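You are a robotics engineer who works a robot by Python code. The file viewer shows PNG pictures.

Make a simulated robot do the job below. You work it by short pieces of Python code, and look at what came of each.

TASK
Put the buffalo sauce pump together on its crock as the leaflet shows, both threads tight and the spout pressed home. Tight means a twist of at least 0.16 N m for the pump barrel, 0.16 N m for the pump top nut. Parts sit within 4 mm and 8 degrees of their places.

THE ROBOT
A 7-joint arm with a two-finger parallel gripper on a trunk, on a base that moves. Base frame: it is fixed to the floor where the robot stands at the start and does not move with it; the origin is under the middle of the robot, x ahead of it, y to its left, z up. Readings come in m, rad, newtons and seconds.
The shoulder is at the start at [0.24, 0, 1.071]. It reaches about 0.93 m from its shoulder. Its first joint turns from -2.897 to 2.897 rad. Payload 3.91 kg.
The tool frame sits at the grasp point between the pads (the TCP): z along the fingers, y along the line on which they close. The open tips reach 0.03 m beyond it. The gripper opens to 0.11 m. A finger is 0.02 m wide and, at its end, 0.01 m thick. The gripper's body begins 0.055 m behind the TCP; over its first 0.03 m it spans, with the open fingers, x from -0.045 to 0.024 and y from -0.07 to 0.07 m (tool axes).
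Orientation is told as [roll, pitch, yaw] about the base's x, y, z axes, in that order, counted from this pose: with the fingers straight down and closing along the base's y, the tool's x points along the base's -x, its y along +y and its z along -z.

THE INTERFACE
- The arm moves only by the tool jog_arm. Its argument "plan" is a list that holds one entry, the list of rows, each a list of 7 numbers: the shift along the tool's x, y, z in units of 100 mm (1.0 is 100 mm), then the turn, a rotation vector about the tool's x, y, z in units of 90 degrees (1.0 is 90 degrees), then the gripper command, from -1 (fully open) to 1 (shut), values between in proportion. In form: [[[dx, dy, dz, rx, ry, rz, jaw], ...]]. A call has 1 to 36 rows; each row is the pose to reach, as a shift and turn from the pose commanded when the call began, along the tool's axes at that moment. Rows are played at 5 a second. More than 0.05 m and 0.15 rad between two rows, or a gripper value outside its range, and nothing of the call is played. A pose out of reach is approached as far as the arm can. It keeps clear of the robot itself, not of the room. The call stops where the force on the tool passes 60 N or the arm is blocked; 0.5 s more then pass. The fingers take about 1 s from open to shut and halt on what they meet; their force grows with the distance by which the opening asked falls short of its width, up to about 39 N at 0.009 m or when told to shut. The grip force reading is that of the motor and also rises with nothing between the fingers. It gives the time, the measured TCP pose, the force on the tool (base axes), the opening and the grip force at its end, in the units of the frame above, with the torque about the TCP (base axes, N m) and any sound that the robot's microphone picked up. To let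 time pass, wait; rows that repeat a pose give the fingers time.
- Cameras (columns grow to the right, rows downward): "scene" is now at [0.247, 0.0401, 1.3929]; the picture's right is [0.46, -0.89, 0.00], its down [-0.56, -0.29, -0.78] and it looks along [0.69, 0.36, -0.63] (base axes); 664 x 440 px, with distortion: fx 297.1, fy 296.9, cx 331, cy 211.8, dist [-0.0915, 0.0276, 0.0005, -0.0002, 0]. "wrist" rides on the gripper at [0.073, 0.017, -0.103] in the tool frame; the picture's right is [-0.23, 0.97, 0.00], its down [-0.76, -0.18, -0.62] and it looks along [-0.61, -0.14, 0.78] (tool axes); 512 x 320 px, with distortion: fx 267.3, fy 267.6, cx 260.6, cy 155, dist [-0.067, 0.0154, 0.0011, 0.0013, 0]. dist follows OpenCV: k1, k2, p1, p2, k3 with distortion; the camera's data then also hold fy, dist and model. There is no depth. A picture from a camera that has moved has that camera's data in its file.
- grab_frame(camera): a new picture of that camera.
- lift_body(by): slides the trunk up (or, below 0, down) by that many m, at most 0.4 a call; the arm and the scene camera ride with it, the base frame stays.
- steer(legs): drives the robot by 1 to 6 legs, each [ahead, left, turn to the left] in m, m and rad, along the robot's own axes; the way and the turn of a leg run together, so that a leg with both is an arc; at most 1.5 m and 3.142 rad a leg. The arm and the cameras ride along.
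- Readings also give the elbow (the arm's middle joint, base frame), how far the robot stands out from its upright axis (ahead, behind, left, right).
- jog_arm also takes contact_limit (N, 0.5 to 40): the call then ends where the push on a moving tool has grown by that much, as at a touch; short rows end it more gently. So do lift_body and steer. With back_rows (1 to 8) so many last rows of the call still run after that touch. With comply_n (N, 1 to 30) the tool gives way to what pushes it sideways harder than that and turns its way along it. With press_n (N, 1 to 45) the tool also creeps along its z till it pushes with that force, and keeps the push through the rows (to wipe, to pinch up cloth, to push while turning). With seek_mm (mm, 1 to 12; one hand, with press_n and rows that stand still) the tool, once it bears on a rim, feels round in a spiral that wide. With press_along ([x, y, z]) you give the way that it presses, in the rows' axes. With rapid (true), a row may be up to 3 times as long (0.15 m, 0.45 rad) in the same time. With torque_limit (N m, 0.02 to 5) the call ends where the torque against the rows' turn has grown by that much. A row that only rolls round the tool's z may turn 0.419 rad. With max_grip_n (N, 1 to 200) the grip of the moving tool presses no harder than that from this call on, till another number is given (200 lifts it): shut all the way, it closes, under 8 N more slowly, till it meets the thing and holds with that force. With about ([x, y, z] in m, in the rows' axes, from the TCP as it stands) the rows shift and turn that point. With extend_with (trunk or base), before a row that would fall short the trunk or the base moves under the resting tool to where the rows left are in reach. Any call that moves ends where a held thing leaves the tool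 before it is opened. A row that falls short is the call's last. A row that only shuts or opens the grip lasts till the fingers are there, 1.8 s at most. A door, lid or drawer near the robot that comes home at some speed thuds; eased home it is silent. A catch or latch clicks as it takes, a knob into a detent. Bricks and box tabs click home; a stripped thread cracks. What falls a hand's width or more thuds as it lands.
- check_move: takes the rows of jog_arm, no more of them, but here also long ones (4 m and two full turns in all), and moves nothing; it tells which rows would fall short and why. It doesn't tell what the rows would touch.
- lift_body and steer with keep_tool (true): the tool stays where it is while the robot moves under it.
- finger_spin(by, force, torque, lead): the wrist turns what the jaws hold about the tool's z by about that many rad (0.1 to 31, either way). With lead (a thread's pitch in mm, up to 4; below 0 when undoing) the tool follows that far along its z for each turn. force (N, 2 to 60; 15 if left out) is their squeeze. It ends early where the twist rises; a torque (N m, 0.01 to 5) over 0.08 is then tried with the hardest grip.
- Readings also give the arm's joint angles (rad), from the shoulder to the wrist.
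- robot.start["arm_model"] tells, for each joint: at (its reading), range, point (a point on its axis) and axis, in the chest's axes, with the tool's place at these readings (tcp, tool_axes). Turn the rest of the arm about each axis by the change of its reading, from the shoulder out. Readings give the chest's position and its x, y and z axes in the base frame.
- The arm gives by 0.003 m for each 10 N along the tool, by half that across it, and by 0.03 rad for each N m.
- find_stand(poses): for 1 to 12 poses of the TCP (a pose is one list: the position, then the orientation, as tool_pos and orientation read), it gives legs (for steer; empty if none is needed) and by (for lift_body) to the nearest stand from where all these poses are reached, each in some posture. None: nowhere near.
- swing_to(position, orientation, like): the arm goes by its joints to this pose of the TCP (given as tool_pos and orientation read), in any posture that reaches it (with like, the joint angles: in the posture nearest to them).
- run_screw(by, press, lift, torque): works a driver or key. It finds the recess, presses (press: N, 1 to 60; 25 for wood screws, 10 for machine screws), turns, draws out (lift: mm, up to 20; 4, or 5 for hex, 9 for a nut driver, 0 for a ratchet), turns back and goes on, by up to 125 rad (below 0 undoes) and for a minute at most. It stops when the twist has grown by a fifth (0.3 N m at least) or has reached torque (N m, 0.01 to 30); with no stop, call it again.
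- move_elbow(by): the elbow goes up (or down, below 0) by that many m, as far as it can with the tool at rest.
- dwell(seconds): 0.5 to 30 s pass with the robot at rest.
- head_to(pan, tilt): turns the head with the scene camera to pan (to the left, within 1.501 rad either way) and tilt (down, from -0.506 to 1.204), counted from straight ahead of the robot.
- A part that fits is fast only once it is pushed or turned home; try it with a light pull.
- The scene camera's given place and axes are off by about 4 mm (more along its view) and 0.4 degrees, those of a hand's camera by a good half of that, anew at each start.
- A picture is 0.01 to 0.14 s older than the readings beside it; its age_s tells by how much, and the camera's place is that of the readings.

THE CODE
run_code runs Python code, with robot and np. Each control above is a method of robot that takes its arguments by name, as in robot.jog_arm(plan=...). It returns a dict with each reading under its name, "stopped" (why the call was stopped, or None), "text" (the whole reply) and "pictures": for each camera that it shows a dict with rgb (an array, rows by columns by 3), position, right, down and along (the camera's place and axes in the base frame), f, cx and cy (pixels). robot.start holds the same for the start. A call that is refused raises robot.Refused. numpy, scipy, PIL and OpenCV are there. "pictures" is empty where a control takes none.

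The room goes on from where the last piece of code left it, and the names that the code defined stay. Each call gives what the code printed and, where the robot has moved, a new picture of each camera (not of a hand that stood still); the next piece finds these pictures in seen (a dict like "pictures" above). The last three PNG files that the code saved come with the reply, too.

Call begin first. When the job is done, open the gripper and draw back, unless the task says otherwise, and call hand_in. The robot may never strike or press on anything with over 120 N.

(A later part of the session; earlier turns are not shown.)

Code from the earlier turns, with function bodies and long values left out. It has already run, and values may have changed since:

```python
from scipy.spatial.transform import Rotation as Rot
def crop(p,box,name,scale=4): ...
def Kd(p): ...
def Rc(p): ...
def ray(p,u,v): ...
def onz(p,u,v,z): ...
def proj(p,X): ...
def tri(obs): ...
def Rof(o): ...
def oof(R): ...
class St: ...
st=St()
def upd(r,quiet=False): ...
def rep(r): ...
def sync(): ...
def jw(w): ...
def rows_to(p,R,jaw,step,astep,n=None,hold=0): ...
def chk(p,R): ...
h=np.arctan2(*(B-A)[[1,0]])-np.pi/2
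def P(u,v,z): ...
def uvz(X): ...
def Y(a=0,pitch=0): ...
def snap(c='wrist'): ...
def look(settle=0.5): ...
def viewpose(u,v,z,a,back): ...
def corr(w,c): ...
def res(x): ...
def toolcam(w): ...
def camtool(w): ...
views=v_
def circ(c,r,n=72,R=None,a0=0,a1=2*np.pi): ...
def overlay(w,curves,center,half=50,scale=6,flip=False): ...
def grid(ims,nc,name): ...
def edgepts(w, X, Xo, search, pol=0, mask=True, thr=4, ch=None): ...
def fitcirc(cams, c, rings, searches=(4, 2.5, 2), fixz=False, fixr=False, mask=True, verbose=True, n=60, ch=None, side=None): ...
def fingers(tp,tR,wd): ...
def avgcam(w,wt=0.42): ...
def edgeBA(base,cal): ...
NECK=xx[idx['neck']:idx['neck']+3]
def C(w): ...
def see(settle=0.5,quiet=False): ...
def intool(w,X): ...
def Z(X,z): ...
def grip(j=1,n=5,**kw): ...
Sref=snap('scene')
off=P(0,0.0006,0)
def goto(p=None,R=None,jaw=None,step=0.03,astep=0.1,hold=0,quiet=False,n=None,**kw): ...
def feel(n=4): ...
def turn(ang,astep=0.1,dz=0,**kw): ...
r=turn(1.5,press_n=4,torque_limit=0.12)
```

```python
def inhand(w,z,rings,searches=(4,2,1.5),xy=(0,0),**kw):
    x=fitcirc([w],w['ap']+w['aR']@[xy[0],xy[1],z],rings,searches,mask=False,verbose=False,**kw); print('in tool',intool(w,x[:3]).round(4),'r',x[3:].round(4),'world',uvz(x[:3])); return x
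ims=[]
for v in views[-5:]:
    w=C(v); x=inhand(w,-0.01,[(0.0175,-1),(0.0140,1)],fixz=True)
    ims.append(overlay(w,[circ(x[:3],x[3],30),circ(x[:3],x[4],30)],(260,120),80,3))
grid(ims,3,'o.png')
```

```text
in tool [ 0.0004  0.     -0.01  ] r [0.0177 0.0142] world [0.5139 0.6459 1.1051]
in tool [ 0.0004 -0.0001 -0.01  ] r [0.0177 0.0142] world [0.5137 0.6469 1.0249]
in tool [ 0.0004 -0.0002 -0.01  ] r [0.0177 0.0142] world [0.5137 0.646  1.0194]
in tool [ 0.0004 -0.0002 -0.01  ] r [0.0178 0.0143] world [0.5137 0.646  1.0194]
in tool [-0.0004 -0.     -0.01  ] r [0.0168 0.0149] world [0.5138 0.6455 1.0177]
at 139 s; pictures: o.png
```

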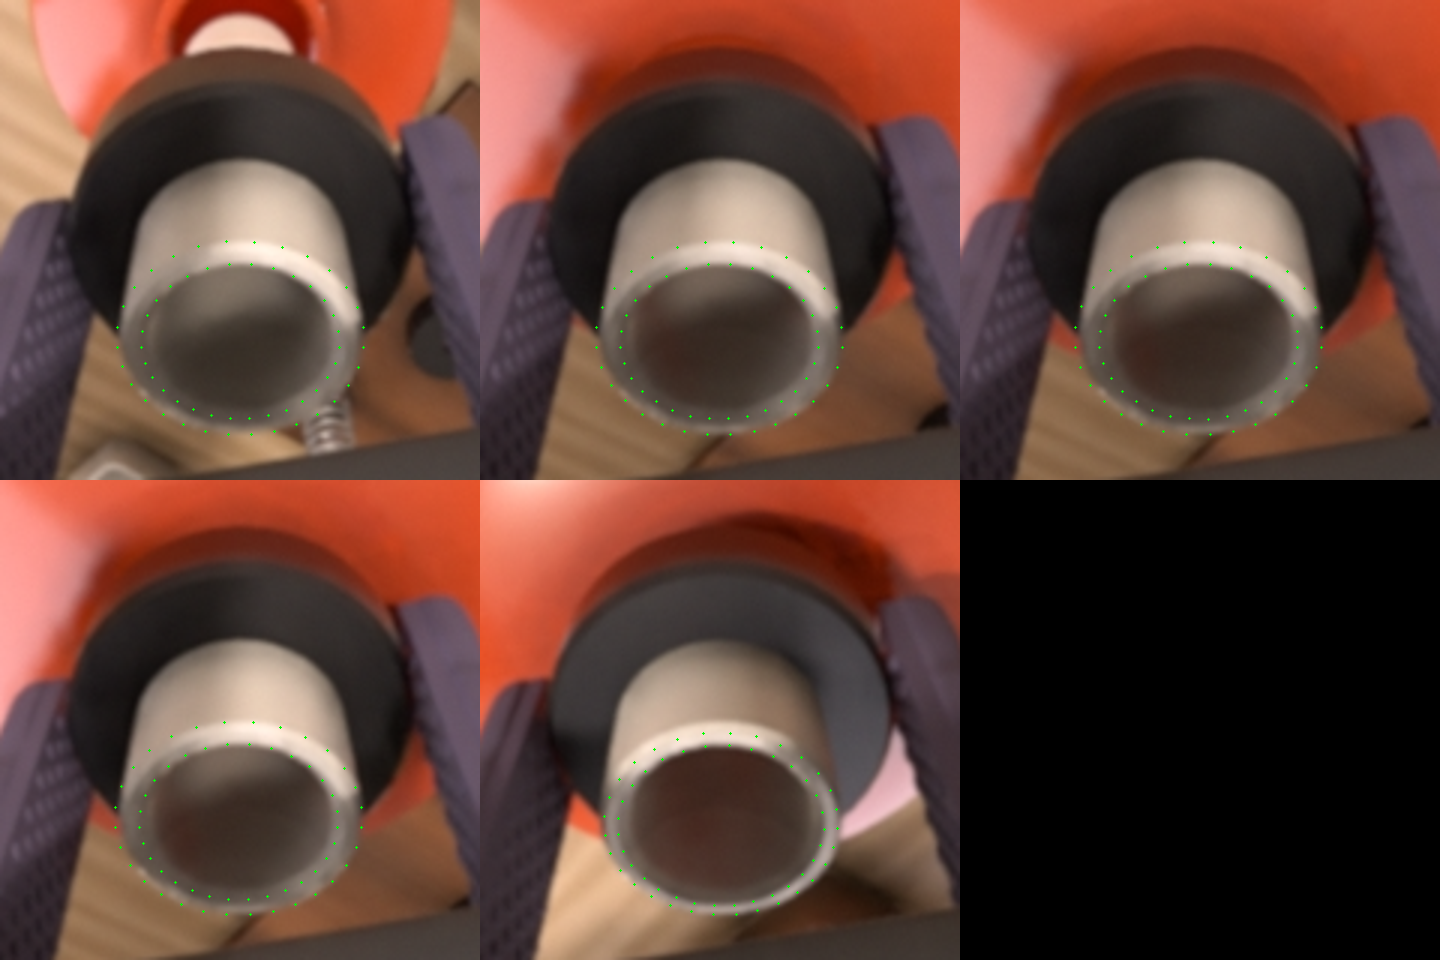

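```python
goto(st.cp+P(0.0,0.0003,0),n=1,quiet=True)
r=turn(2.0,press_n=4,torque_limit=0.12); feel(2); w=see()
```

```text
t 143.3 p [0.7502, 0.347, 1.0068] o [0.0, -0.001, 3.118] F [3.4, -1.4, 3.2] T [0.0, 0.07, 0.03] w 0.0583 gf 22.6 stop None q [1.183, 1.915, -1.532, 2.384, -1.304, 1.349, 0.756]
   >> joints allow a turn about the tool's z of: [2.269, -3.84]
p [0.5149 0.6466 1.0068] F uvz [3.4  0.19 3.22] T uvz [-0.014  0.038  0.025]
at [0.5145 0.6468 1.0063] -cmd [0.0004 0.0002 0.0004] rot-cmd [-0.0001 -0.0007 -0.0011] a 3.582 F [3.27, -1.13, 3.22] T [0.0, 0.03, 0.03] w 0.0583 23.0
at 145 s; pictures: scene, wrist
```

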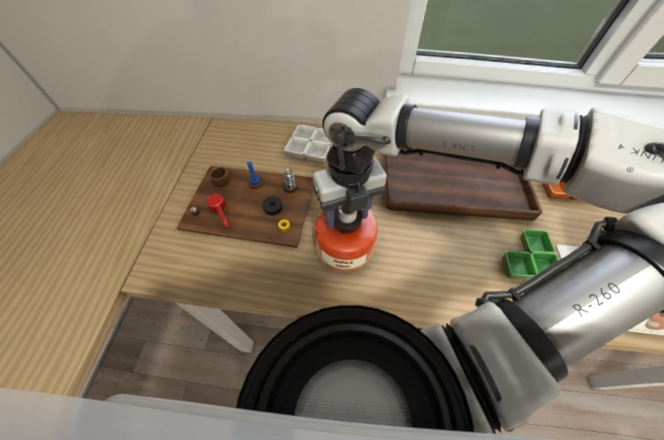

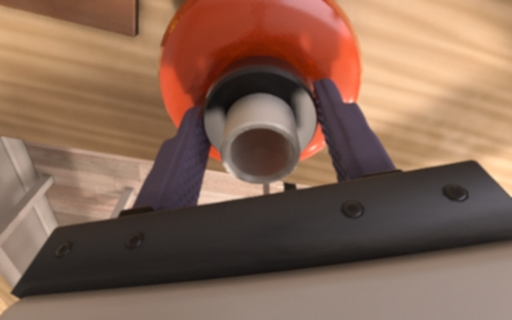

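```python
AX=st.cp+P(0.0003,-0.0001,0)
def aof(): 
    a=oof(st.cR)[2]-h; return (a-1.2)%(2*np.pi)+1.2-2*np.pi
def regrip(wopen,a=0.8,g=25,dz=0.0006):
    grip_=lambda j,n,**kw:(setattr(st,'jaw',j),upd(robot.jog_arm(plan=[[[0,0,0,0,0,0,j]]*n],**kw),True))
    goto(st.cp+[0,0,dz],n=1,quiet=True)
    grip_(jw(wopen),3)
    ang=aof()-a
    while abs(ang)>1e-3:
        s=np.clip(ang,-2.5,2.5); R=st.cR@Rot.from_rotvec([0,0,s]).as_matrix()
        r=goto(Z(AX,st.cp[2]),R,astep=0.25,quiet=True); ang-=s
        if r['stopped']: raise Exception('stopped')
    grip_(1,4,max_grip_n=g); print('regripped',st.last['gripper_width'],st.last['finger_force'],'a',round(aof(),3))
regrip(0.072); feel(1)
r=turn(1.75,press_n=4,torque_limit=0.12); feel(1)
if not r['stopped']: r=turn(1.75,press_n=4,torque_limit=0.12); feel(2)
w=see()
```

```text
regripped 0.0582 23.1 a 0.8
p [0.5142 0.6453 1.0043] F uvz [ 0.15 -0.57 -0.08] T uvz [-0.013 -0.04  -0.01 ]
t 156.8 p [0.7486, 0.3481, 1.0034] o [0.005, 0.0, -1.409] F [0.1, -1.3, 3.2] T [0.01, 0.03, 0.05] w 0.0582 gf 22.9 stop None q [1.173, 1.754, -1.478, 2.389, -1.382, 1.499, -0.96]
   >> joints allow a turn about the tool's z of: [4.014, -2.094]
p [0.513  0.6469 1.0034] F uvz [ 0.2  -0.31  3.16] T uvz [-0.004  0.009  0.04 ]
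t 161.3 p [0.7499, 0.3467, 1.0025] o [0.001, 0.003, 3.121] F [3.2, -1.8, 3.5] T [-0.01, -0.02, 0.0] w 0.0582 gf 23.0 stop None q [1.183, 1.925, -1.546, 2.389, -1.311, 1.33, 0.754]
   >> joints allow a turn about the tool's z of: [2.269, -3.84]
p [0.5148 0.6462 1.0025] F uvz [3.34 0.22 3.04] T uvz [-0.009  0.04   0.03 ]
at [0.5145 0.647  1.0028] -cmd [0.0001 0.0006 0.0014] rot-cmd [-0.002  -0.0026  0.0016] a 3.585 F [2.65, -1.3, 3.16] T [-0.01, 0.02, 0.07] w 0.0582 22.9
at 163 s; pictures: scene, wrist
```

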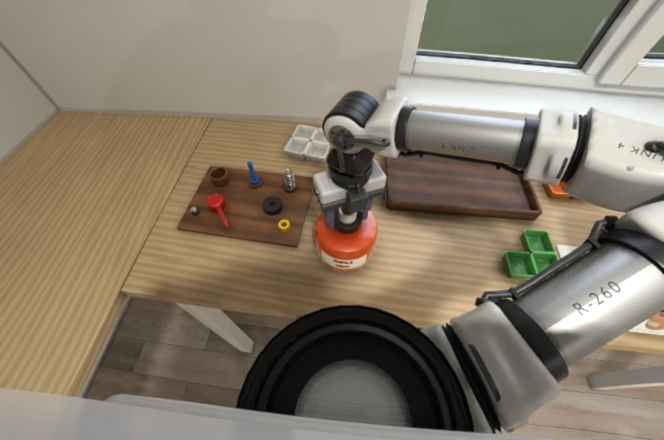

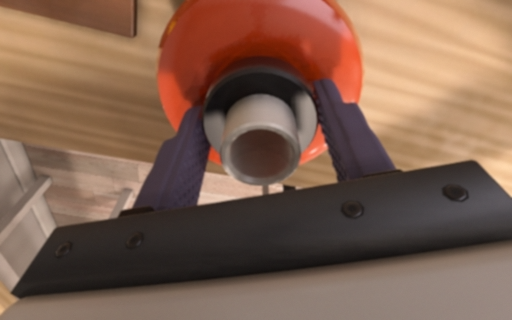

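```python
regrip(0.072,dz=0.002); feel(1)
r=turn(1.75,press_n=4,torque_limit=0.11); feel(1)
if not r['stopped']: r=turn(1.75,press_n=4,torque_limit=0.11); feel(2)
w=see(); x=inhand(w,-0.01,[(0.0175,-1),(0.0140,1)],fixr=True)
```

```text
regripped 0.0579 22.9 a 0.8
p [0.5145 0.6464 1.0049] F uvz [-0.22 -0.63 -0.18] T uvz [-0.014  0.027  0.   ]
t 174.2 p [0.7499, 0.3464, 1.0013] o [0.002, 0.001, -1.413] F [-0.1, -0.7, 3.9] T [0.01, 0.04, 0.01] w 0.0579 gf 23.0 stop None q [1.173, 1.742, -1.482, 2.388, -1.388, 1.504, -0.958]
   >> joints allow a turn about the tool's z of: [4.014, -2.094]
p [0.5149 0.6459 1.0013] F uvz [ 0.35 -0.19  2.58] T uvz [-0.036  0.072  0.01 ]
t 178.8 p [0.7494, 0.3467, 1.0013] o [0.002, 0.002, 3.12] F [0.1, 0.5, 3.7] T [0.02, 0.05, 0.01] w 0.0579 gf 22.7 stop None q [1.182, 1.908, -1.548, 2.389, -1.323, 1.342, 0.759]
   >> joints allow a turn about the tool's z of: [2.269, -3.84]
p [0.5143 0.646  1.0013] F uvz [ 0.42 -0.24  3.1 ] T uvz [-0.034  0.045  0.015]
at [0.5138 0.6474 1.0015] -cmd [-0.0005  0.001   0.0013] rot-cmd [-0.0008 -0.002  -0.0026] a 3.581 F [0.05, -0.06, 3.07] T [-0.01, 0.02, -0.01] w 0.0579 22.6
in tool [ 0.0016  0.0005 -0.0113] r [0.0175 0.014 ] world [0.5154 0.6476 1.0128]
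at 180 s; pictures: scene, wrist
```

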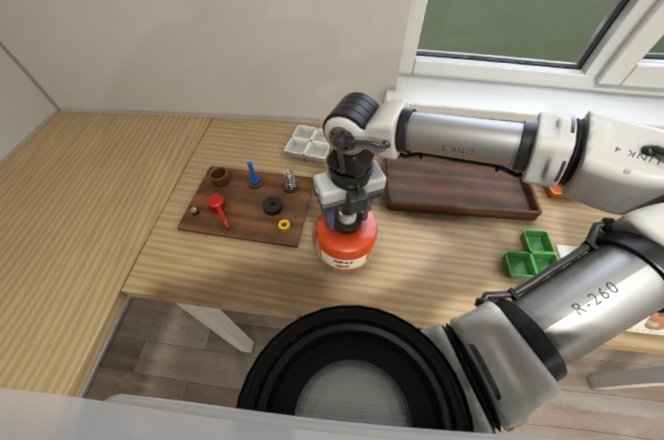

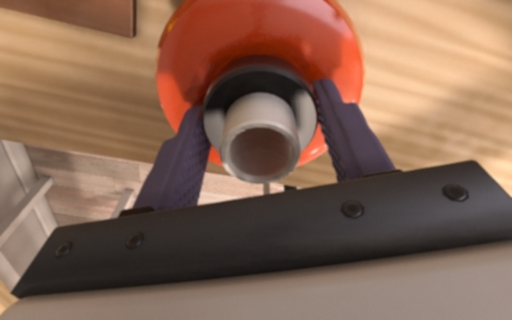

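```python
regrip(0.072,dz=0.002,g=10); feel(1)
for k in range(3):
    r=turn(1.15,astep=0.04,press_n=3,torque_limit=0.10); feel(2)
    if r['stopped']: break
w=see(); x=inhand(w,-0.01,[(0.0175,-1),(0.0140,1)],fixr=True)
```

```text
regripped 0.0582 11.6 a 0.8
p [0.5153 0.6468 1.003 ] F uvz [ 0.24 -3.33  0.39] T uvz [-0.022 -0.     0.02 ]
t 194.6 p [0.7493, 0.3478, 1.0013] o [-0.001, 0.001, -0.808] F [-1.4, -2.6, 2.5] T [0.0, -0.01, 0.03] w 0.0582 gf 11.5 stop None q [1.166, 1.696, -1.475, 2.389, -1.415, 1.545, -1.552]
   >> joints allow a turn about the tool's z of: [4.538, -1.396]
p [0.5137 0.6469 1.0013] F uvz [ 0.38 -3.59  2.6 ] T uvz [0.016 0.013 0.03 ]
t 201.7 p [0.749, 0.3473, 1.0007] o [0.0, 0.0, -1.958] F [0.6, -0.6, 2.5] T [-0.02, 0.0, 0.08] w 0.0582 gf 11.2 stop None q [1.173, 1.785, -1.511, 2.389, -1.381, 1.456, -0.419]
   >> joints allow a turn about the tool's z of: [3.491, -2.618]
p [0.5137 0.6463 1.0007] F uvz [ 0.35 -0.63  2.86] T uvz [0.011 0.034 0.02 ]
t 208.9 p [0.7492, 0.3468, 1.0004] o [0.0, -0.002, -3.111] F [0.4, -1.4, 2.6] T [-0.05, -0.06, 0.02] w 0.0582 gf 10.9 stop None q [1.176, 1.894, -1.557, 2.389, -1.335, 1.346, 0.71]
   >> joints allow a turn about the tool's z of: [2.269, -3.665]
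p [0.5141 0.646  1.0004] F uvz [ 0.67 -1.14  3.24] T uvz [-0.031  0.007  0.015]
at [0.5138 0.6459 0.9996] -cmd [-0.0005 -0.0005 -0.    ] rot-cmd [-0.0001  0.001   0.0044] a -2.646 F [0.36, -1.36, 3.29] T [-0.02, 0.01, 0.06] w 0.0582 11.3
in tool [ 0.0012  0.0004 -0.0107] r [0.0175 0.014 ] world [0.5151 0.6462 1.0103]
at 210 s; pictures: scene, wrist
```

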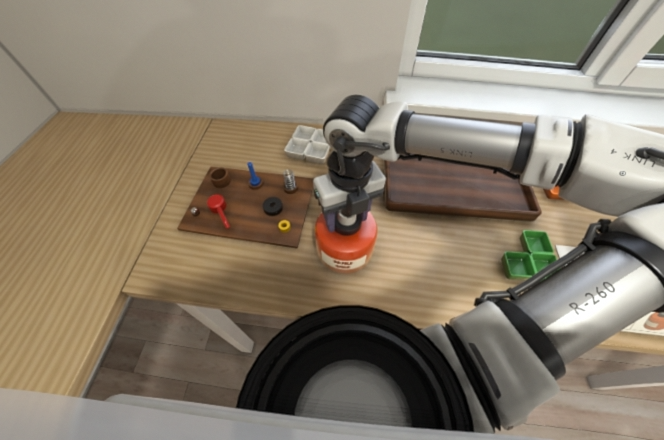

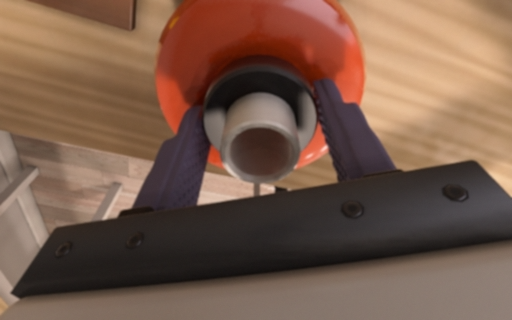

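```python
print(st.last['chest position'])
regrip(0.072,dz=0.0015,g=10); feel(1)
for k in range(3):
    r=turn(1.15,astep=0.04,press_n=3,torque_limit=0.10); feel(2)
    if r['stopped']: break
w=see(); x=inhand(w,-0.01,[(0.0175,-1),(0.0140,1)],fixr=True)
```

```text
[0.3582, 0.519, 1.1619]
regripped 0.0581 6.8 a 0.8
p [0.5143 0.6462 1.0003] F uvz [ 1.25 -0.86 -0.22] T uvz [-0.04  -0.031 -0.04 ]
t 224.7 p [0.7496, 0.3468, 0.9988] o [-0.004, -0.001, -0.811] F [-1.7, -4.1, 2.6] T [-0.02, 0.03, 0.05] w 0.058 gf 7.0 stop None q [1.164, 1.707, -1.482, 2.389, -1.414, 1.534, -1.548]
   >> joints allow a turn about the tool's z of: [4.538, -1.396]
p [0.5144 0.6462 0.9987] F uvz [ 0.43 -4.03  2.99] T uvz [-0.025  0.016  0.015]
t 231.8 p [0.7489, 0.3474, 0.9976] o [0.0, -0.002, -1.959] F [0.1, -0.8, 3.5] T [0.02, 0.0, 0.01] w 0.0581 gf 6.2 stop None q [1.171, 1.796, -1.518, 2.391, -1.381, 1.443, -0.415]
   >> joints allow a turn about the tool's z of: [3.491, -2.618]
p [0.5136 0.6464 0.9976] F uvz [ 0.26 -0.88  2.81] T uvz [-0.02   0.018  0.01 ]
t 239.0 p [0.7495, 0.3469, 0.9956] o [0.0, 0.006, -3.108] F [2.7, -2.2, 3.0] T [-0.04, -0.08, 0.0] w 0.0581 gf 5.8 stop None q [1.18, 1.901, -1.562, 2.393, -1.339, 1.333, 0.709]
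   >> joints allow a turn about the tool's z of: [2.269, -3.665]
p [0.5144 0.6462 0.9956] F uvz [ 1.23 -0.37  3.4 ] T uvz [-0.076 -0.094  0.025]
at [0.5137 0.6469 0.9953] -cmd [-0.0006  0.0004  0.0006] rot-cmd [0.0019 0.0015 0.0038] a -2.646 F [0.43, -0.69, 3.18] T [-0.08, -0.04, 0.0] w 0.0582 10.7
in tool [-0.0028 -0.0007 -0.0062] r [0.0175 0.014 ] world [0.5109 0.6461 1.0015]
at 240 s; pictures: scene, wrist
```

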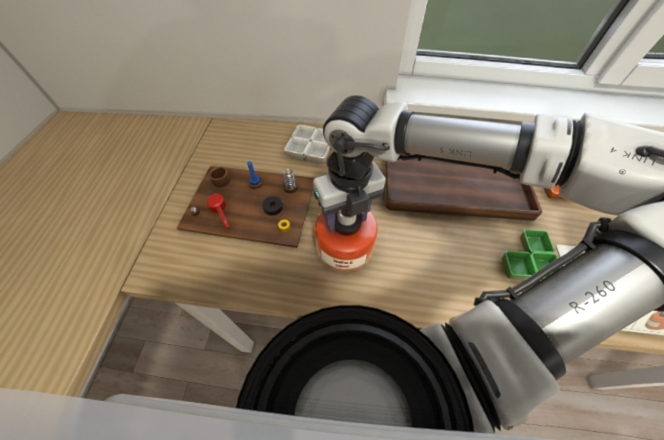

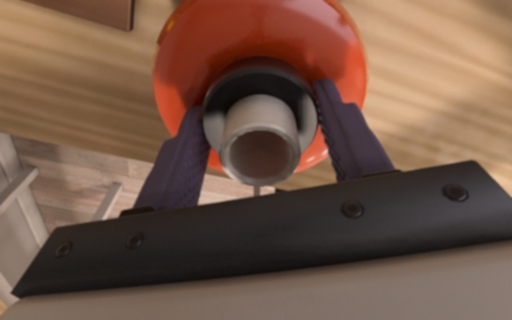

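```python
regrip(0.072,dz=0.003,g=12); feel(1)
for k in range(3):
    r=turn(1.15,astep=0.04,press_n=3,torque_limit=0.10); feel(2)
    if r['stopped']: break
w=see(); x=inhand(w,-0.01,[(0.0175,-1),(0.0140,1)],fixr=True)
```

```text
regripped 0.0581 11.4 a 0.8
p [0.5148 0.6478 0.9988] F uvz [ 3.2  -2.63  0.11] T uvz [0.013 0.018 0.02 ]
t 255.3 p [0.7507, 0.3471, 0.9984] o [-0.002, -0.008, -0.782] F [-1.0, -1.3, 0.3] T [-0.05, -0.03, -0.05] w 0.0581 gf 11.4 stop stopped in row 29: the torque grew by the amount asked; the commanded pose is now the measured one q [1.164, 1.693, -1.492, 2.395, -1.436, 1.536, -1.574]
   >> joints allow a turn about the tool's z of: [4.712, -1.396]
   >> stopped in row 29: the torque grew by the amount asked; the commanded pose is now the measured one
p [0.5153 0.6469 0.9984] F uvz [ 0.34 -0.04 -0.02] T uvz [-0.011 -0.045 -0.025]
at [0.5146 0.6462 0.9979] -cmd [ 0.0002 -0.0003 -0.0004] rot-cmd [-0.0078 -0.0035 -0.0013] a -0.318 F [0.15, -0.18, -0.18] T [-0.03, -0.01, 0.02] w 0.0581 11.1
in tool [ 0.0016  0.0001 -0.0102] r [0.0175 0.014 ] world [0.513  0.6468 1.0081]
at 257 s; pictures: scene, wrist
```

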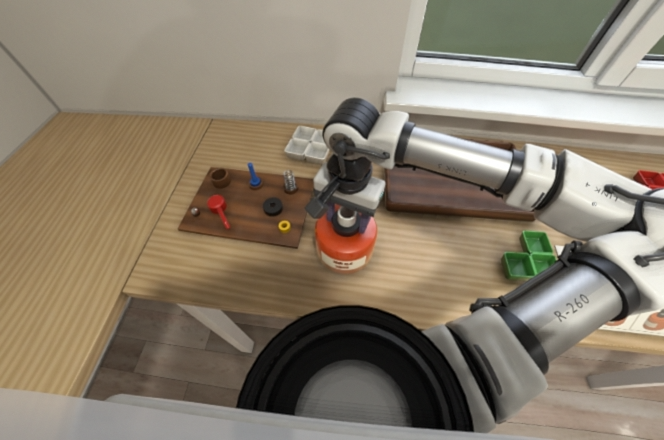

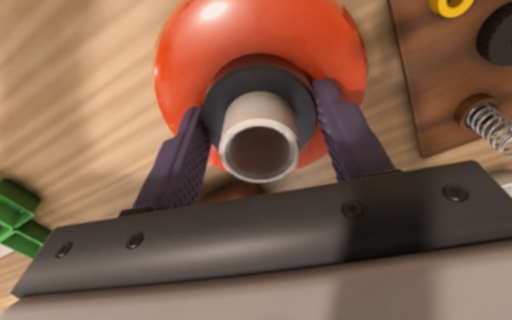

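```python
st.cp=w['ap'].copy(); st.cR=w['aR'].copy()
grip(1,3,max_grip_n=30)
goto(n=8,press_n=8,quiet=True); f,t=feel(3)
def tz(n=4):
    T=[];Fz=[]
    for i in range(n):
        r=robot.dwell(seconds=0.5); upd(r,True); T.append(r['torque'][2]); Fz.append(r['mean force'])
        if 'sound' in r['text'] or 'crack' in r['text']: print(r['text'])
    return np.mean(T),np.mean(Fz,0)
def tighten(target,step0=0.005,maxang=0.5,maxstep=0.03):
    tot=0; step=step0; t0,f=tz(); log=[(0,t0)]
    while tot<maxang:
        r=turn(step,n=2,quiet=True); tot+=step
        if [l for l in r['text'].split('\n') if 'sound' in l or 'heard' in l]: print(r['text'])
        t,f=tz(); log.append((tot,t)); print(round(tot,3),'T',round(t,3),'F',uvz(f).round(1),'q7',st.last['joint angles'][6],'yaw',st.last['orientation'][2])
        if t>=target or r['stopped']: break
        k=max(0,len(log)-4); sl=max((t-log[k][1])/(tot-log[k][0]),(t-log[-2][1])/step*0.7,0.5)
        step=float(np.clip(0.04/sl,0.002,min(maxstep,step*1.6)))
    return log
lg=tighten(0.14,maxang=0.3)
```

```text
t 257.4 p [0.7507, 0.3471, 0.9984] o [-0.002, -0.008, -0.782] F [-0.1, -0.4, -0.3] T [0.0, 0.04, 0.02] w 0.0578 gf 25.9 stop None q [1.164, 1.693, -1.492, 2.395, -1.436, 1.536, -1.574]
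   >> mean force: [-0.28, -0.03, 0.19]
   >> joints allow a turn about the tool's z of: [4.712, -1.396]
p [0.5153 0.647  0.9984] F uvz [-0.09 -0.1   7.8 ] T uvz [-0.015  0.045  0.003]
0.005 T 0.01 F [ 0.1 -0.   7.7] q7 -1.574 yaw -0.782
0.013 T 0.112 F [-0.1 -0.2  7.8] q7 -1.569 yaw -0.788
0.017 T 0.125 F [ 0.1 -0.4  7.9] q7 -1.564 yaw -0.792
0.024 T 0.115 F [-0.1 -0.5  7.6] q7 -1.559 yaw -0.798
0.032 T 0.138 F [-0.1 -0.3  7.8] q7 -1.55 yaw -0.806
0.043 T 0.16 F [-0.  -0.3  7.6] q7 -1.536 yaw -0.817
at 278 s; pictures: scene, wrist
```

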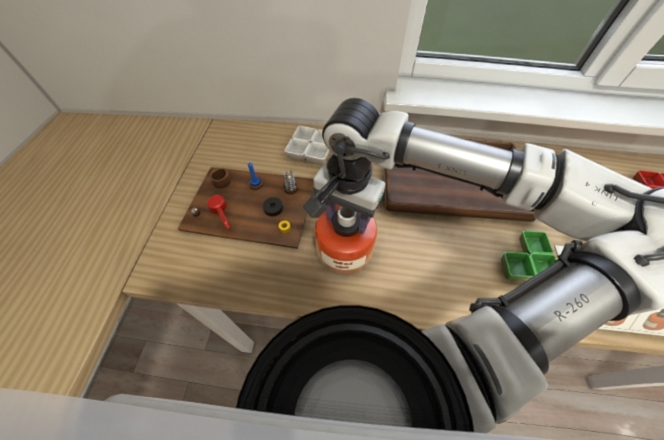

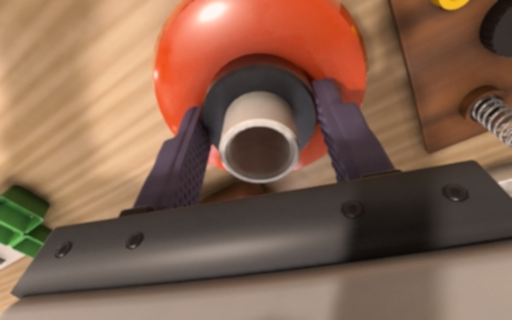

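```python
lg=tighten(0.232,step0=0.012,maxang=0.2,maxstep=0.015)
print(tz(8)); w=see(); print(st.last['text'])
s=snap('scene')
grid([overlay(Sref,[],(347,240),40,8),overlay(s,[],(347,240),40,8)],2,'s.png')
```

```text
0.012 T 0.158 F [ 0.1 -0.3  7.9] q7 -1.529 yaw -0.826
0.027 T 0.155 F [-0.1 -0.4  7.7] q7 -1.517 yaw -0.838
0.042 T 0.185 F [ 0.2 -0.2  7.7] q7 -1.492 yaw -0.862
0.057 T 0.13 F [0.2 0.7 7.7] q7 -1.482 yaw -0.876
0.072 T 0.182 F [ 0.2 -0.3  7.7] q7 -1.468 yaw -0.889
0.087 T 0.195 F [ 0.2 -0.2  7.7] q7 -1.457 yaw -0.897
0.102 T 0.185 F [0.5 0.7 7.9] q7 -1.436 yaw -0.921
0.117 T 0.215 F [ 0.4 -0.3  7.5] q7 -1.424 yaw -0.932
0.132 T 0.222 F [ 0.5 -0.3  7.7] q7 -1.414 yaw -0.944
0.147 T 0.232 F [ 0.5 -0.3  7.8] q7 -1.393 yaw -0.963
(np.float64(0.21375000000000002), array([ 0.26375, -0.47   ,  7.7475 ]))
at [0.5147 0.6461 0.998 ] -cmd [ 0.0001 -0.0001  0.0022] rot-cmd [0.     0.0012 0.0083] a -0.5 F [0.79, -0.1, 7.33] T [0.05, 0.01, 0.23] w 0.0578 26.2
time: 310.6
tool_pos: [0.7506, 0.3472, 0.9983]
orientation: [-0.003, -0.008, -0.965]
wrist_force: [0.9, -0.8, 7.2]
mean force: [0.79, -0.1, 7.33]
torque: [0.05, 0.01, 0.23]
gripper_width: 0.0578
finger_force: 26.2
joint angles: [1.164, 1.703, -1.497, 2.393, -1.433, 1.525, -1.393]
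elbow: [0.4706, 0.1175, 1.2157]
trunk travel left (down, up): [-0.679, 0.003]
robot x, y, heading: [0.235, 0.5766, -0.445]
stands out: [0.615, 0.34, 0.34, 0.378]
chest position: [0.3573, 0.5191, 1.1641]
chest axes: [[0.902, -0.4317, 0.0005], [0.4317, 0.902, 0.0], [-0.0004, 0.0002, 1.0]]
head pan, tilt: [0.099, 0.948]
at 311 s; pictures: scene, wrist, s.png
```

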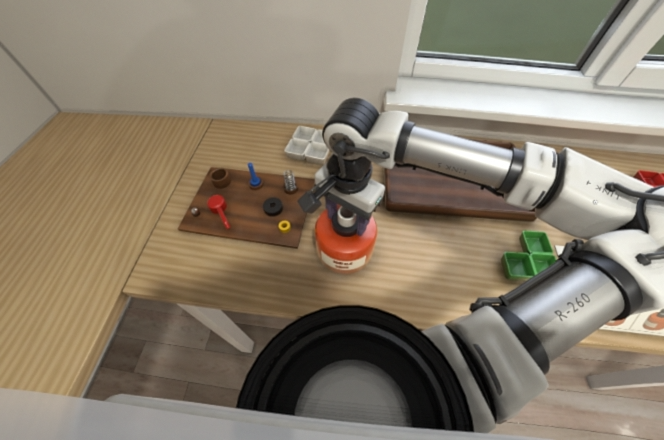

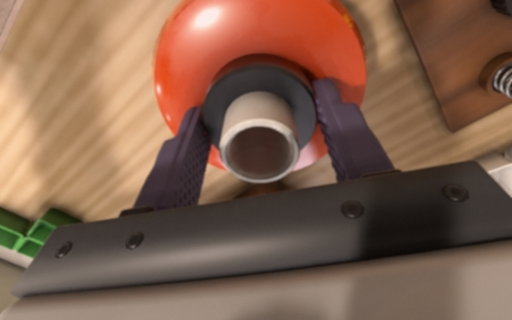

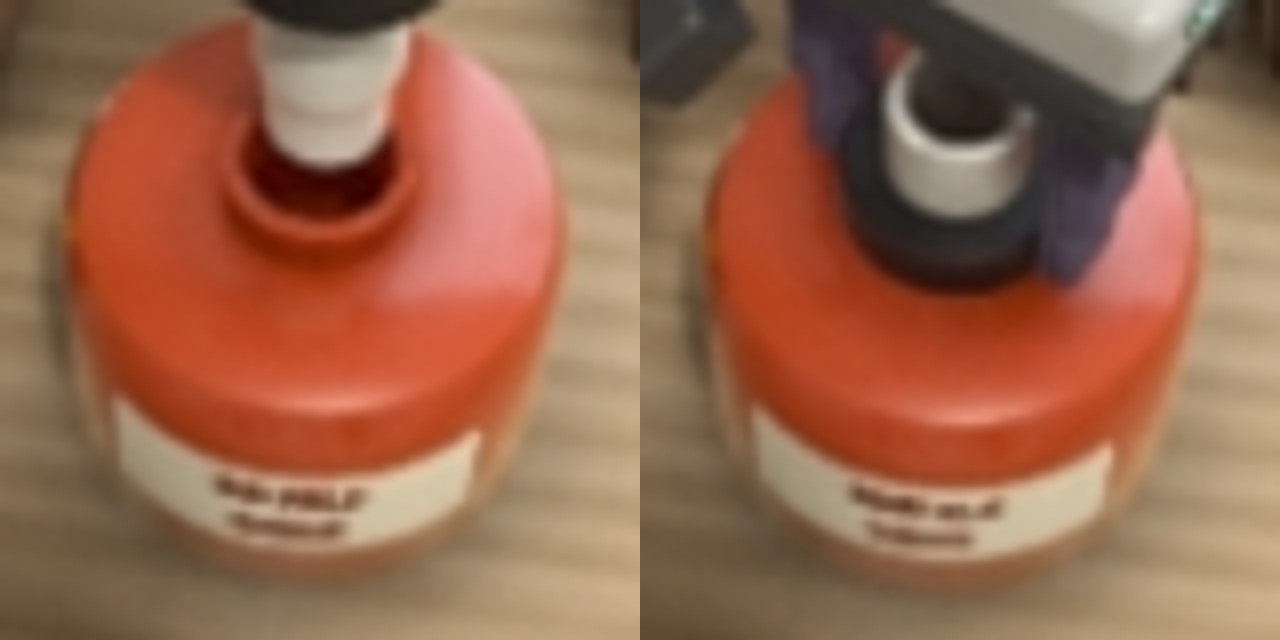

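```python
for k in range(2):
    r=turn(0.028,n=4,quiet=True); print(tz(6))
goto(st.cp+[0,0,0.002],st.cR@Rot.from_rotvec([0,0,-0.006]).as_matrix(),n=2,quiet=True); print(tz(2))
grip(jw(0.08),4)
goto(Z(AX,1.07),Y(0),step=0.015); w=see()
print(uvz(st.cp))
```

```text
(np.float64(0.24166666666666667), array([ 0.51      , -0.40666667,  7.73333333]))
(np.float64(0.25666666666666665), array([ 0.21166667, -0.84333333,  7.94333333]))
(np.float64(0.25), array([-0.83 , -3.24 ,  2.485]))
t 321.9 p [0.7505, 0.3471, 0.9983] o [0.0, -0.007, -1.016] F [0.1, 0.5, 0.5] T [-0.02, 0.05, -0.02] w 0.0798 gf 0.1 stop None q [1.166, 1.709, -1.499, 2.395, -1.431, 1.522, -1.342]
   >> mean force: [-0.12, -0.39, 0.06]
   >> joints allow a turn about the tool's z of: [4.363, -1.571]
t 323.4 p [0.7507, 0.3481, 1.0677] o [0.005, -0.001, -0.458] F [0.1, -0.3, -0.8] T [-0.02, 0.01, 0.0] w 0.0798 gf 0.1 stop None q [1.159, 1.728, -1.286, 2.34, -1.257, 1.656, -1.911]
   >> joints allow a turn about the tool's z of: [2.269, -1.047]
at [0.5146 0.6476 1.0671] -cmd [ 0.0003  0.0011 -0.0029] rot-cmd [ 0.0052 -0.0014  0.0044] a 0.004 F [-0.01, -0.21, 0.04] T [0.03, 0.02, -0.01] w 0.0798 0.1
[0.5143 0.6464 1.07  ]
at 324 s; pictures: scene, wrist
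```

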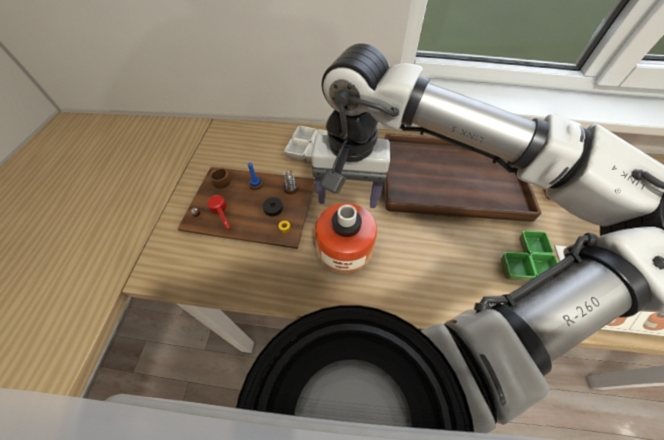

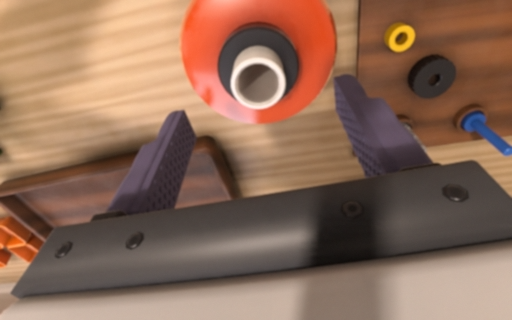

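```python
def fixcmd(ws):
    dp=np.mean([w['ap']-w['cp'] for w in ws],0)
    dr=np.mean([Rot.from_matrix(w['cR'].T@w['aR']).as_rotvec() for w in ws],0)
    st.cp=st.cp+dp; st.cR=st.cR@Rot.from_rotvec(dr).as_matrix(); print('fix',uvz(dp),dr.round(4))
ws=[w]
for a in (0.8,-0.8,-1.6,-2.6):
    goto(Z(AX,1.065),Y(a),jaw=-1,astep=0.2,quiet=True); ws.append(see())
fixcmd(ws)
x=fitcirc(ws,Z(AX,1.006),[(0.0175,-1),(0.0137,1)],(3,2,2)); TOP=x[:3].copy()
for w in ws: fitcirc([w],x[:3],[(x[3],-1),(x[4],1)],(2,2),fixz=True)
grid([overlay(w,[circ(x[:3],x[3],30),circ(x[:3],x[4],30),circ(x[:3]-[0,0,0.026],0.029,30)],proj(w,x[:3]-[0,0,0.01]),48,5) for w in ws],3,'o.png')
goto(Z(AX,1.07),Y(0),astep=0.2,quiet=True)
```

```text
at [0.5154 0.6458 1.0633] -cmd [ 0.0011 -0.0006 -0.0017] rot-cmd [0.0062 0.0032 0.0032] a 0.803 F [-0.07, -0.03, 0.04] T [0.0, -0.03, -0.03] w 0.1097 0.1
at [0.5142 0.6456 1.0635] -cmd [-0.0001 -0.0008 -0.0015] rot-cmd [ 0.0075 -0.0026  0.0023] a -0.798 F [-0.01, -0.14, 0.23] T [-0.02, -0.01, 0.03] w 0.1097 0.0
at [0.514  0.6475 1.0625] -cmd [-0.0004  0.0011 -0.0025] rot-cmd [ 0.0062 -0.0001  0.0047] a -1.595 F [0.11, -0.23, -0.38] T [-0.02, 0.02, 0.01] w 0.1097 0.1
at [0.5134 0.6466 1.0632] -cmd [-0.001   0.0001 -0.0018] rot-cmd [ 0.006  -0.0043  0.001 ] a -2.599 F [-0.27, -0.35, -0.15] T [0.01, 0.01, -0.01] w 0.1097 0.1
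fix [-0.      0.0002 -0.0021] [-0.0017  0.0037 -0.0031]
c [0.5134 0.6469 1.0047] r [0.0177 0.0133] n 527 mad 0.51
c [0.513  0.6469 1.0047] r [0.0177 0.0133] n 114 mad 0.27
c [0.5144 0.6461 1.0047] r [0.018  0.0134] n 114 mad 0.22
c [0.5137 0.6463 1.0047] r [0.0179 0.0137] n 95 mad 0.16
c [0.5136 0.6477 1.0047] r [0.0178 0.0132] n 112 mad 0.24
c [0.513  0.6467 1.0047] r [0.0177 0.0135] n 109 mad 0.33
at 335 s; pictures: scene, wrist, o.png
```

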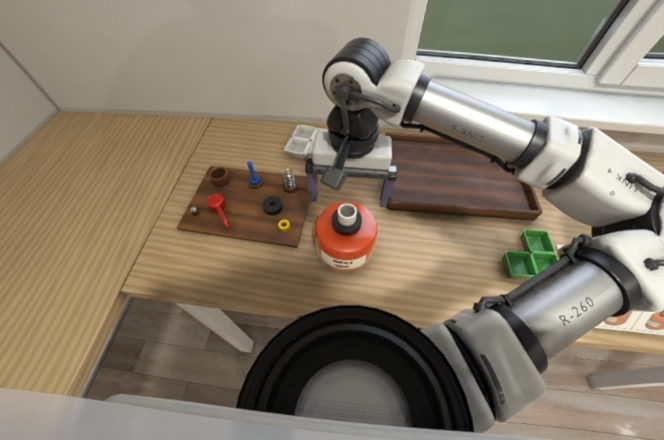

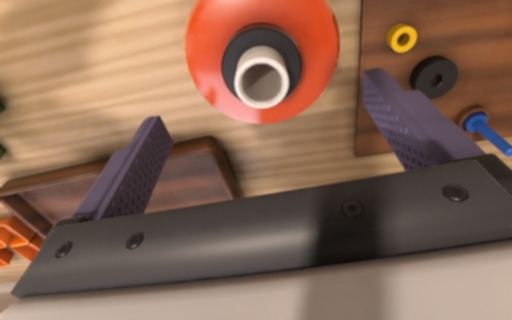

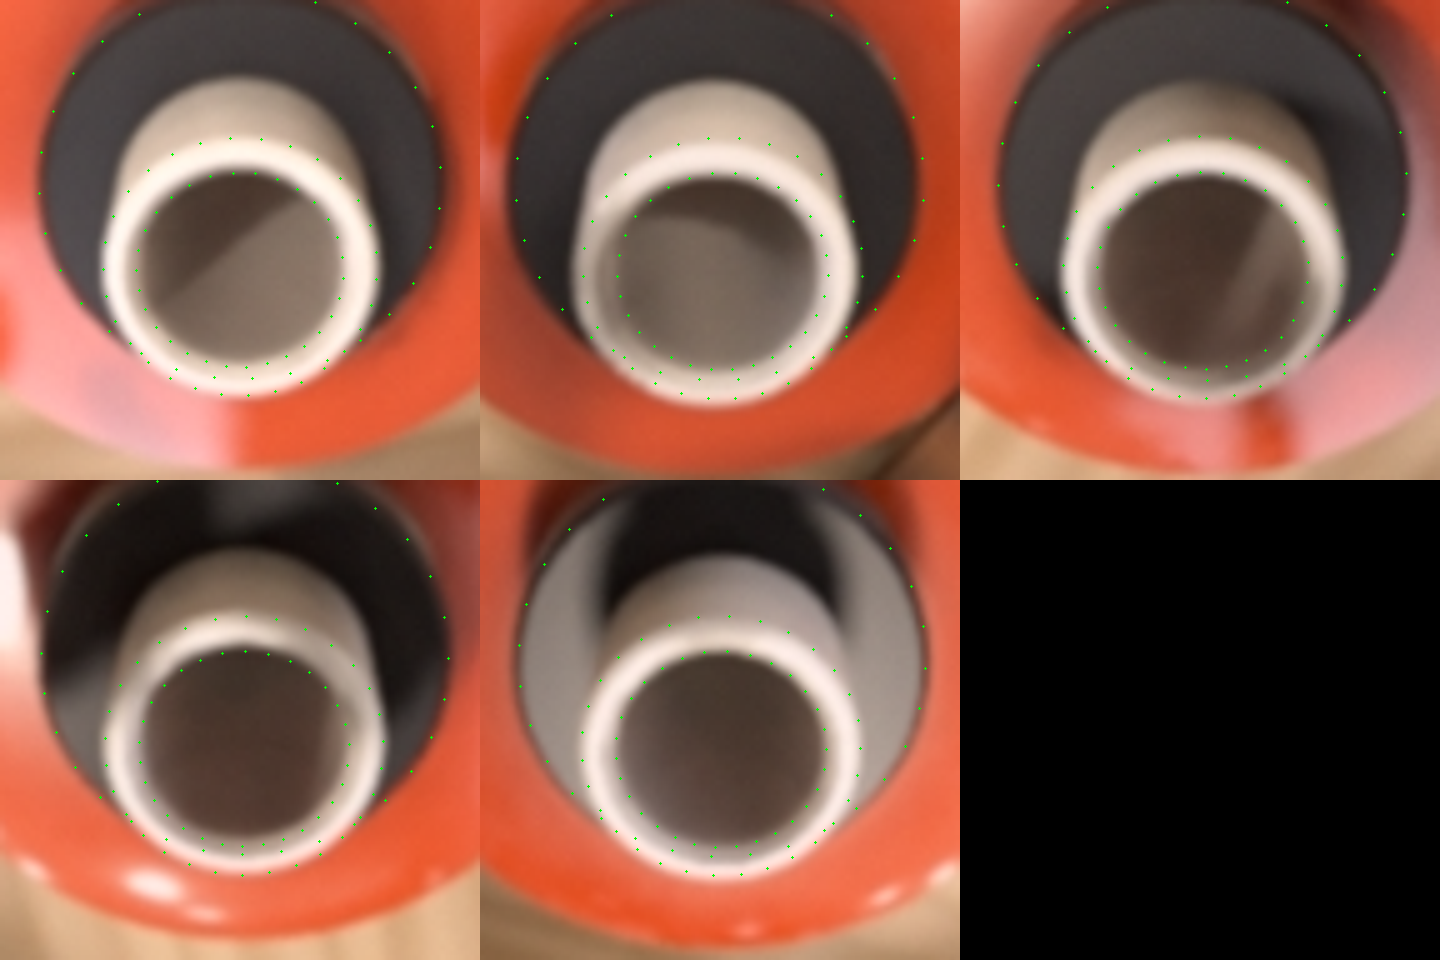

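```python
def fixcmd(ws):
    dp=np.mean([w['ap']-w['cp'] for w in ws],0)
    dr=np.mean([Rot.from_matrix(w['aR']@w['cR'].T).as_rotvec() for w in ws],0)
    st.cp=st.cp+dp; st.cR=Rot.from_rotvec(dr).as_matrix()@st.cR; print('fix',uvz(dp),dr.round(4))
BALL=P(0.5675,1.0222,0.8815)
w1=see()
goto(P(0.56,0.85,1.07),Y(0),quiet=True); w2=see()
goto(Z(BALL,1.0),Y(0),quiet=True); w3=see(); fixcmd([w1,w2,w3])
ws=[]
for a,z,back,pitch in ((0,0.965,0,0),(0.8,0.965,0,0),(-1.2,0.965,0,0),(-0.0,0.95,0.02,-0.5)):
    p,_=viewpose(0.5675,1.0222,z,a,back); R=Y(a,pitch)
    goto(p,R,astep=0.15,quiet=True); ws.append(see())
grid([overlay(w,[circ(BALL,0.008,12)],proj(w,BALL),30,8) for w in ws],2,'o.png')
```

```text
at [0.5142 0.6457 1.0696] -cmd [-0.0001 -0.0008 -0.0004] rot-cmd [0.0032 0.0063 0.0003] a 0.0 F [-0.27, 0.06, -0.02] T [-0.03, 0.01, 0.02] w 0.1097 0.1
at [0.5602 0.8527 1.0735] -cmd [0.0002 0.0027 0.0035] rot-cmd [ 0.0036  0.0063 -0.0017] a -0.002 F [-0.06, 0.01, 0.18] T [0.0, 0.01, -0.05] w 0.1097 0.0
at [0.5662 1.0227 1.0035] -cmd [-0.0013  0.0005  0.0035] rot-cmd [ 0.0034  0.0061 -0.0013] a -0.001 F [0.16, 0.07, 0.07] T [0.01, 0.04, -0.01] w 0.1097 0.0
fix [-0.0004  0.0008  0.0022] [ 0.0034  0.0062 -0.0009]
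at [0.5675 1.0208 0.9645] -cmd [-0.     -0.0014 -0.0005] rot-cmd [ 0.0005 -0.0026 -0.0006] a -0.001 F [0.3, 0.49, 0.27] T [0.01, 0.0, 0.01] w 0.1097 0.0
at [0.5681 1.0224 0.9633] -cmd [ 0.0006  0.0002 -0.0017] rot-cmd [ 0.0044 -0.0017 -0.0013] a 0.799 F [-0.34, -0.18, 0.18] T [0.02, 0.0, 0.0] w 0.1097 0.0
at [0.5676 1.0218 0.9649] -cmd [ 0.0001 -0.0004 -0.0001] rot-cmd [ 0.0035 -0.0014 -0.0016] a -1.202 F [0.17, 0.13, -0.27] T [-0.01, 0.01, 0.0] w 0.1097 0.1
at [0.5471 1.0222 0.9491] -cmd [-0.0004 -0.     -0.0009] rot-cmd [ 0.0031  0.0039 -0.0021] a -0.003 F [0.14, -0.14, -0.48] T [0.0, -0.01, -0.02] w 0.1097 0.0
at 350 s; pictures: scene, wrist, o.png
```

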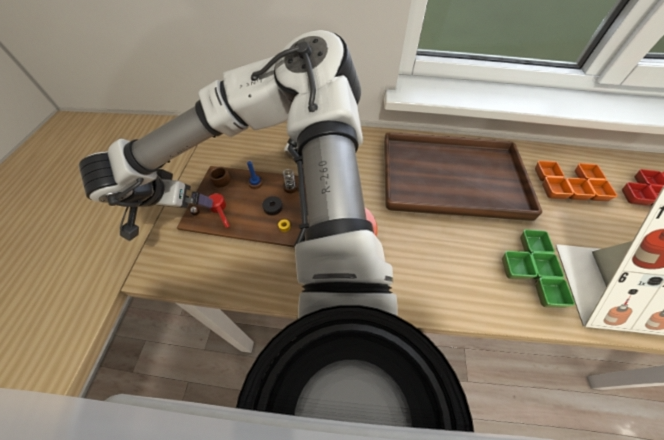

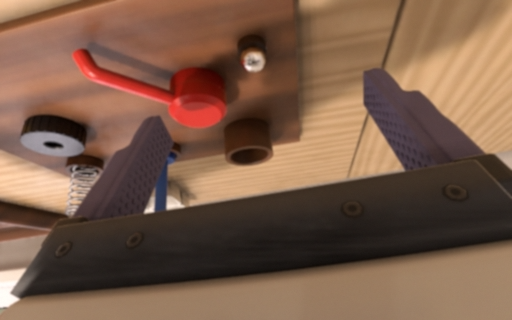

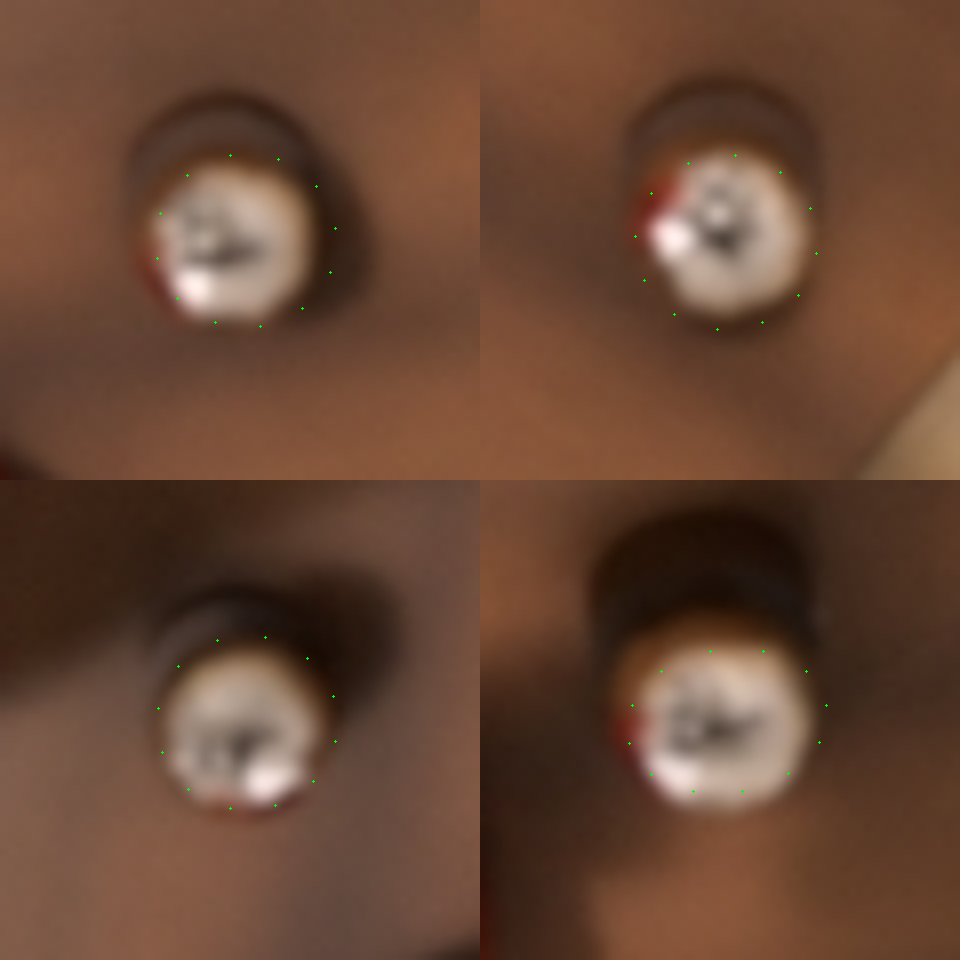

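```python
p=P(0.5675-0.02,1.0222,0.94); R=Y(0,-0.85); print(chk(p,R))
goto(p,R,astep=0.08,contact_limit=5,quiet=True); ws.append(see())
fixcmd(ws)
def sphere(w,c,r,n=24):
    d=c-w['position']; d/=np.linalg.norm(d); a=np.cross(d,[0,0,1.]); a/=np.linalg.norm(a); b=np.cross(d,a)
    return circ(c,r,n,np.stack([a,b,d],1))
pts=[(232,243),(726-480,238),(243,733-480),(715-480,715-480)]
ob=[]
for w,(x_,y_) in zip(ws,pts):
    c=proj(w,BALL); ob.append((w,round(c[0]-30)+(x_+.5)/8-.5,round(c[1]-30)+(y_+.5)/8-.5))
X,e=tri(ob); print(uvz(X),e)
B2=X
grid([overlay(w,[sphere(w,B2,0.008),circ(Z(B2,0.8675),0.009,24),circ(Z(B2,0.876),0.009,24)],proj(w,B2-[0,0,0.004]),30,8) for w in ws]+[overlay(ws[-1],[],proj(ws[-1],B2-[0,0,0.004]),30,8)],3,'o.png')
```

```text
every row is in reach
at [0.5473 1.0218 0.9405] -cmd [-0.0002 -0.0004  0.0005] rot-cmd [ 0.0002 -0.0001 -0.001 ] a -0.001 F [-0.14, 0.26, -0.04] T [-0.01, -0.02, -0.02] w 0.1097 0.0
fix [ 0.     -0.0004 -0.0005] [ 0.0023 -0.0004 -0.0013]
[0.5672 1.0214 0.8812] [0.0005, 0.0006, 0.0002, 0.0004]
at 352 s; pictures: scene, wrist, o.png
```

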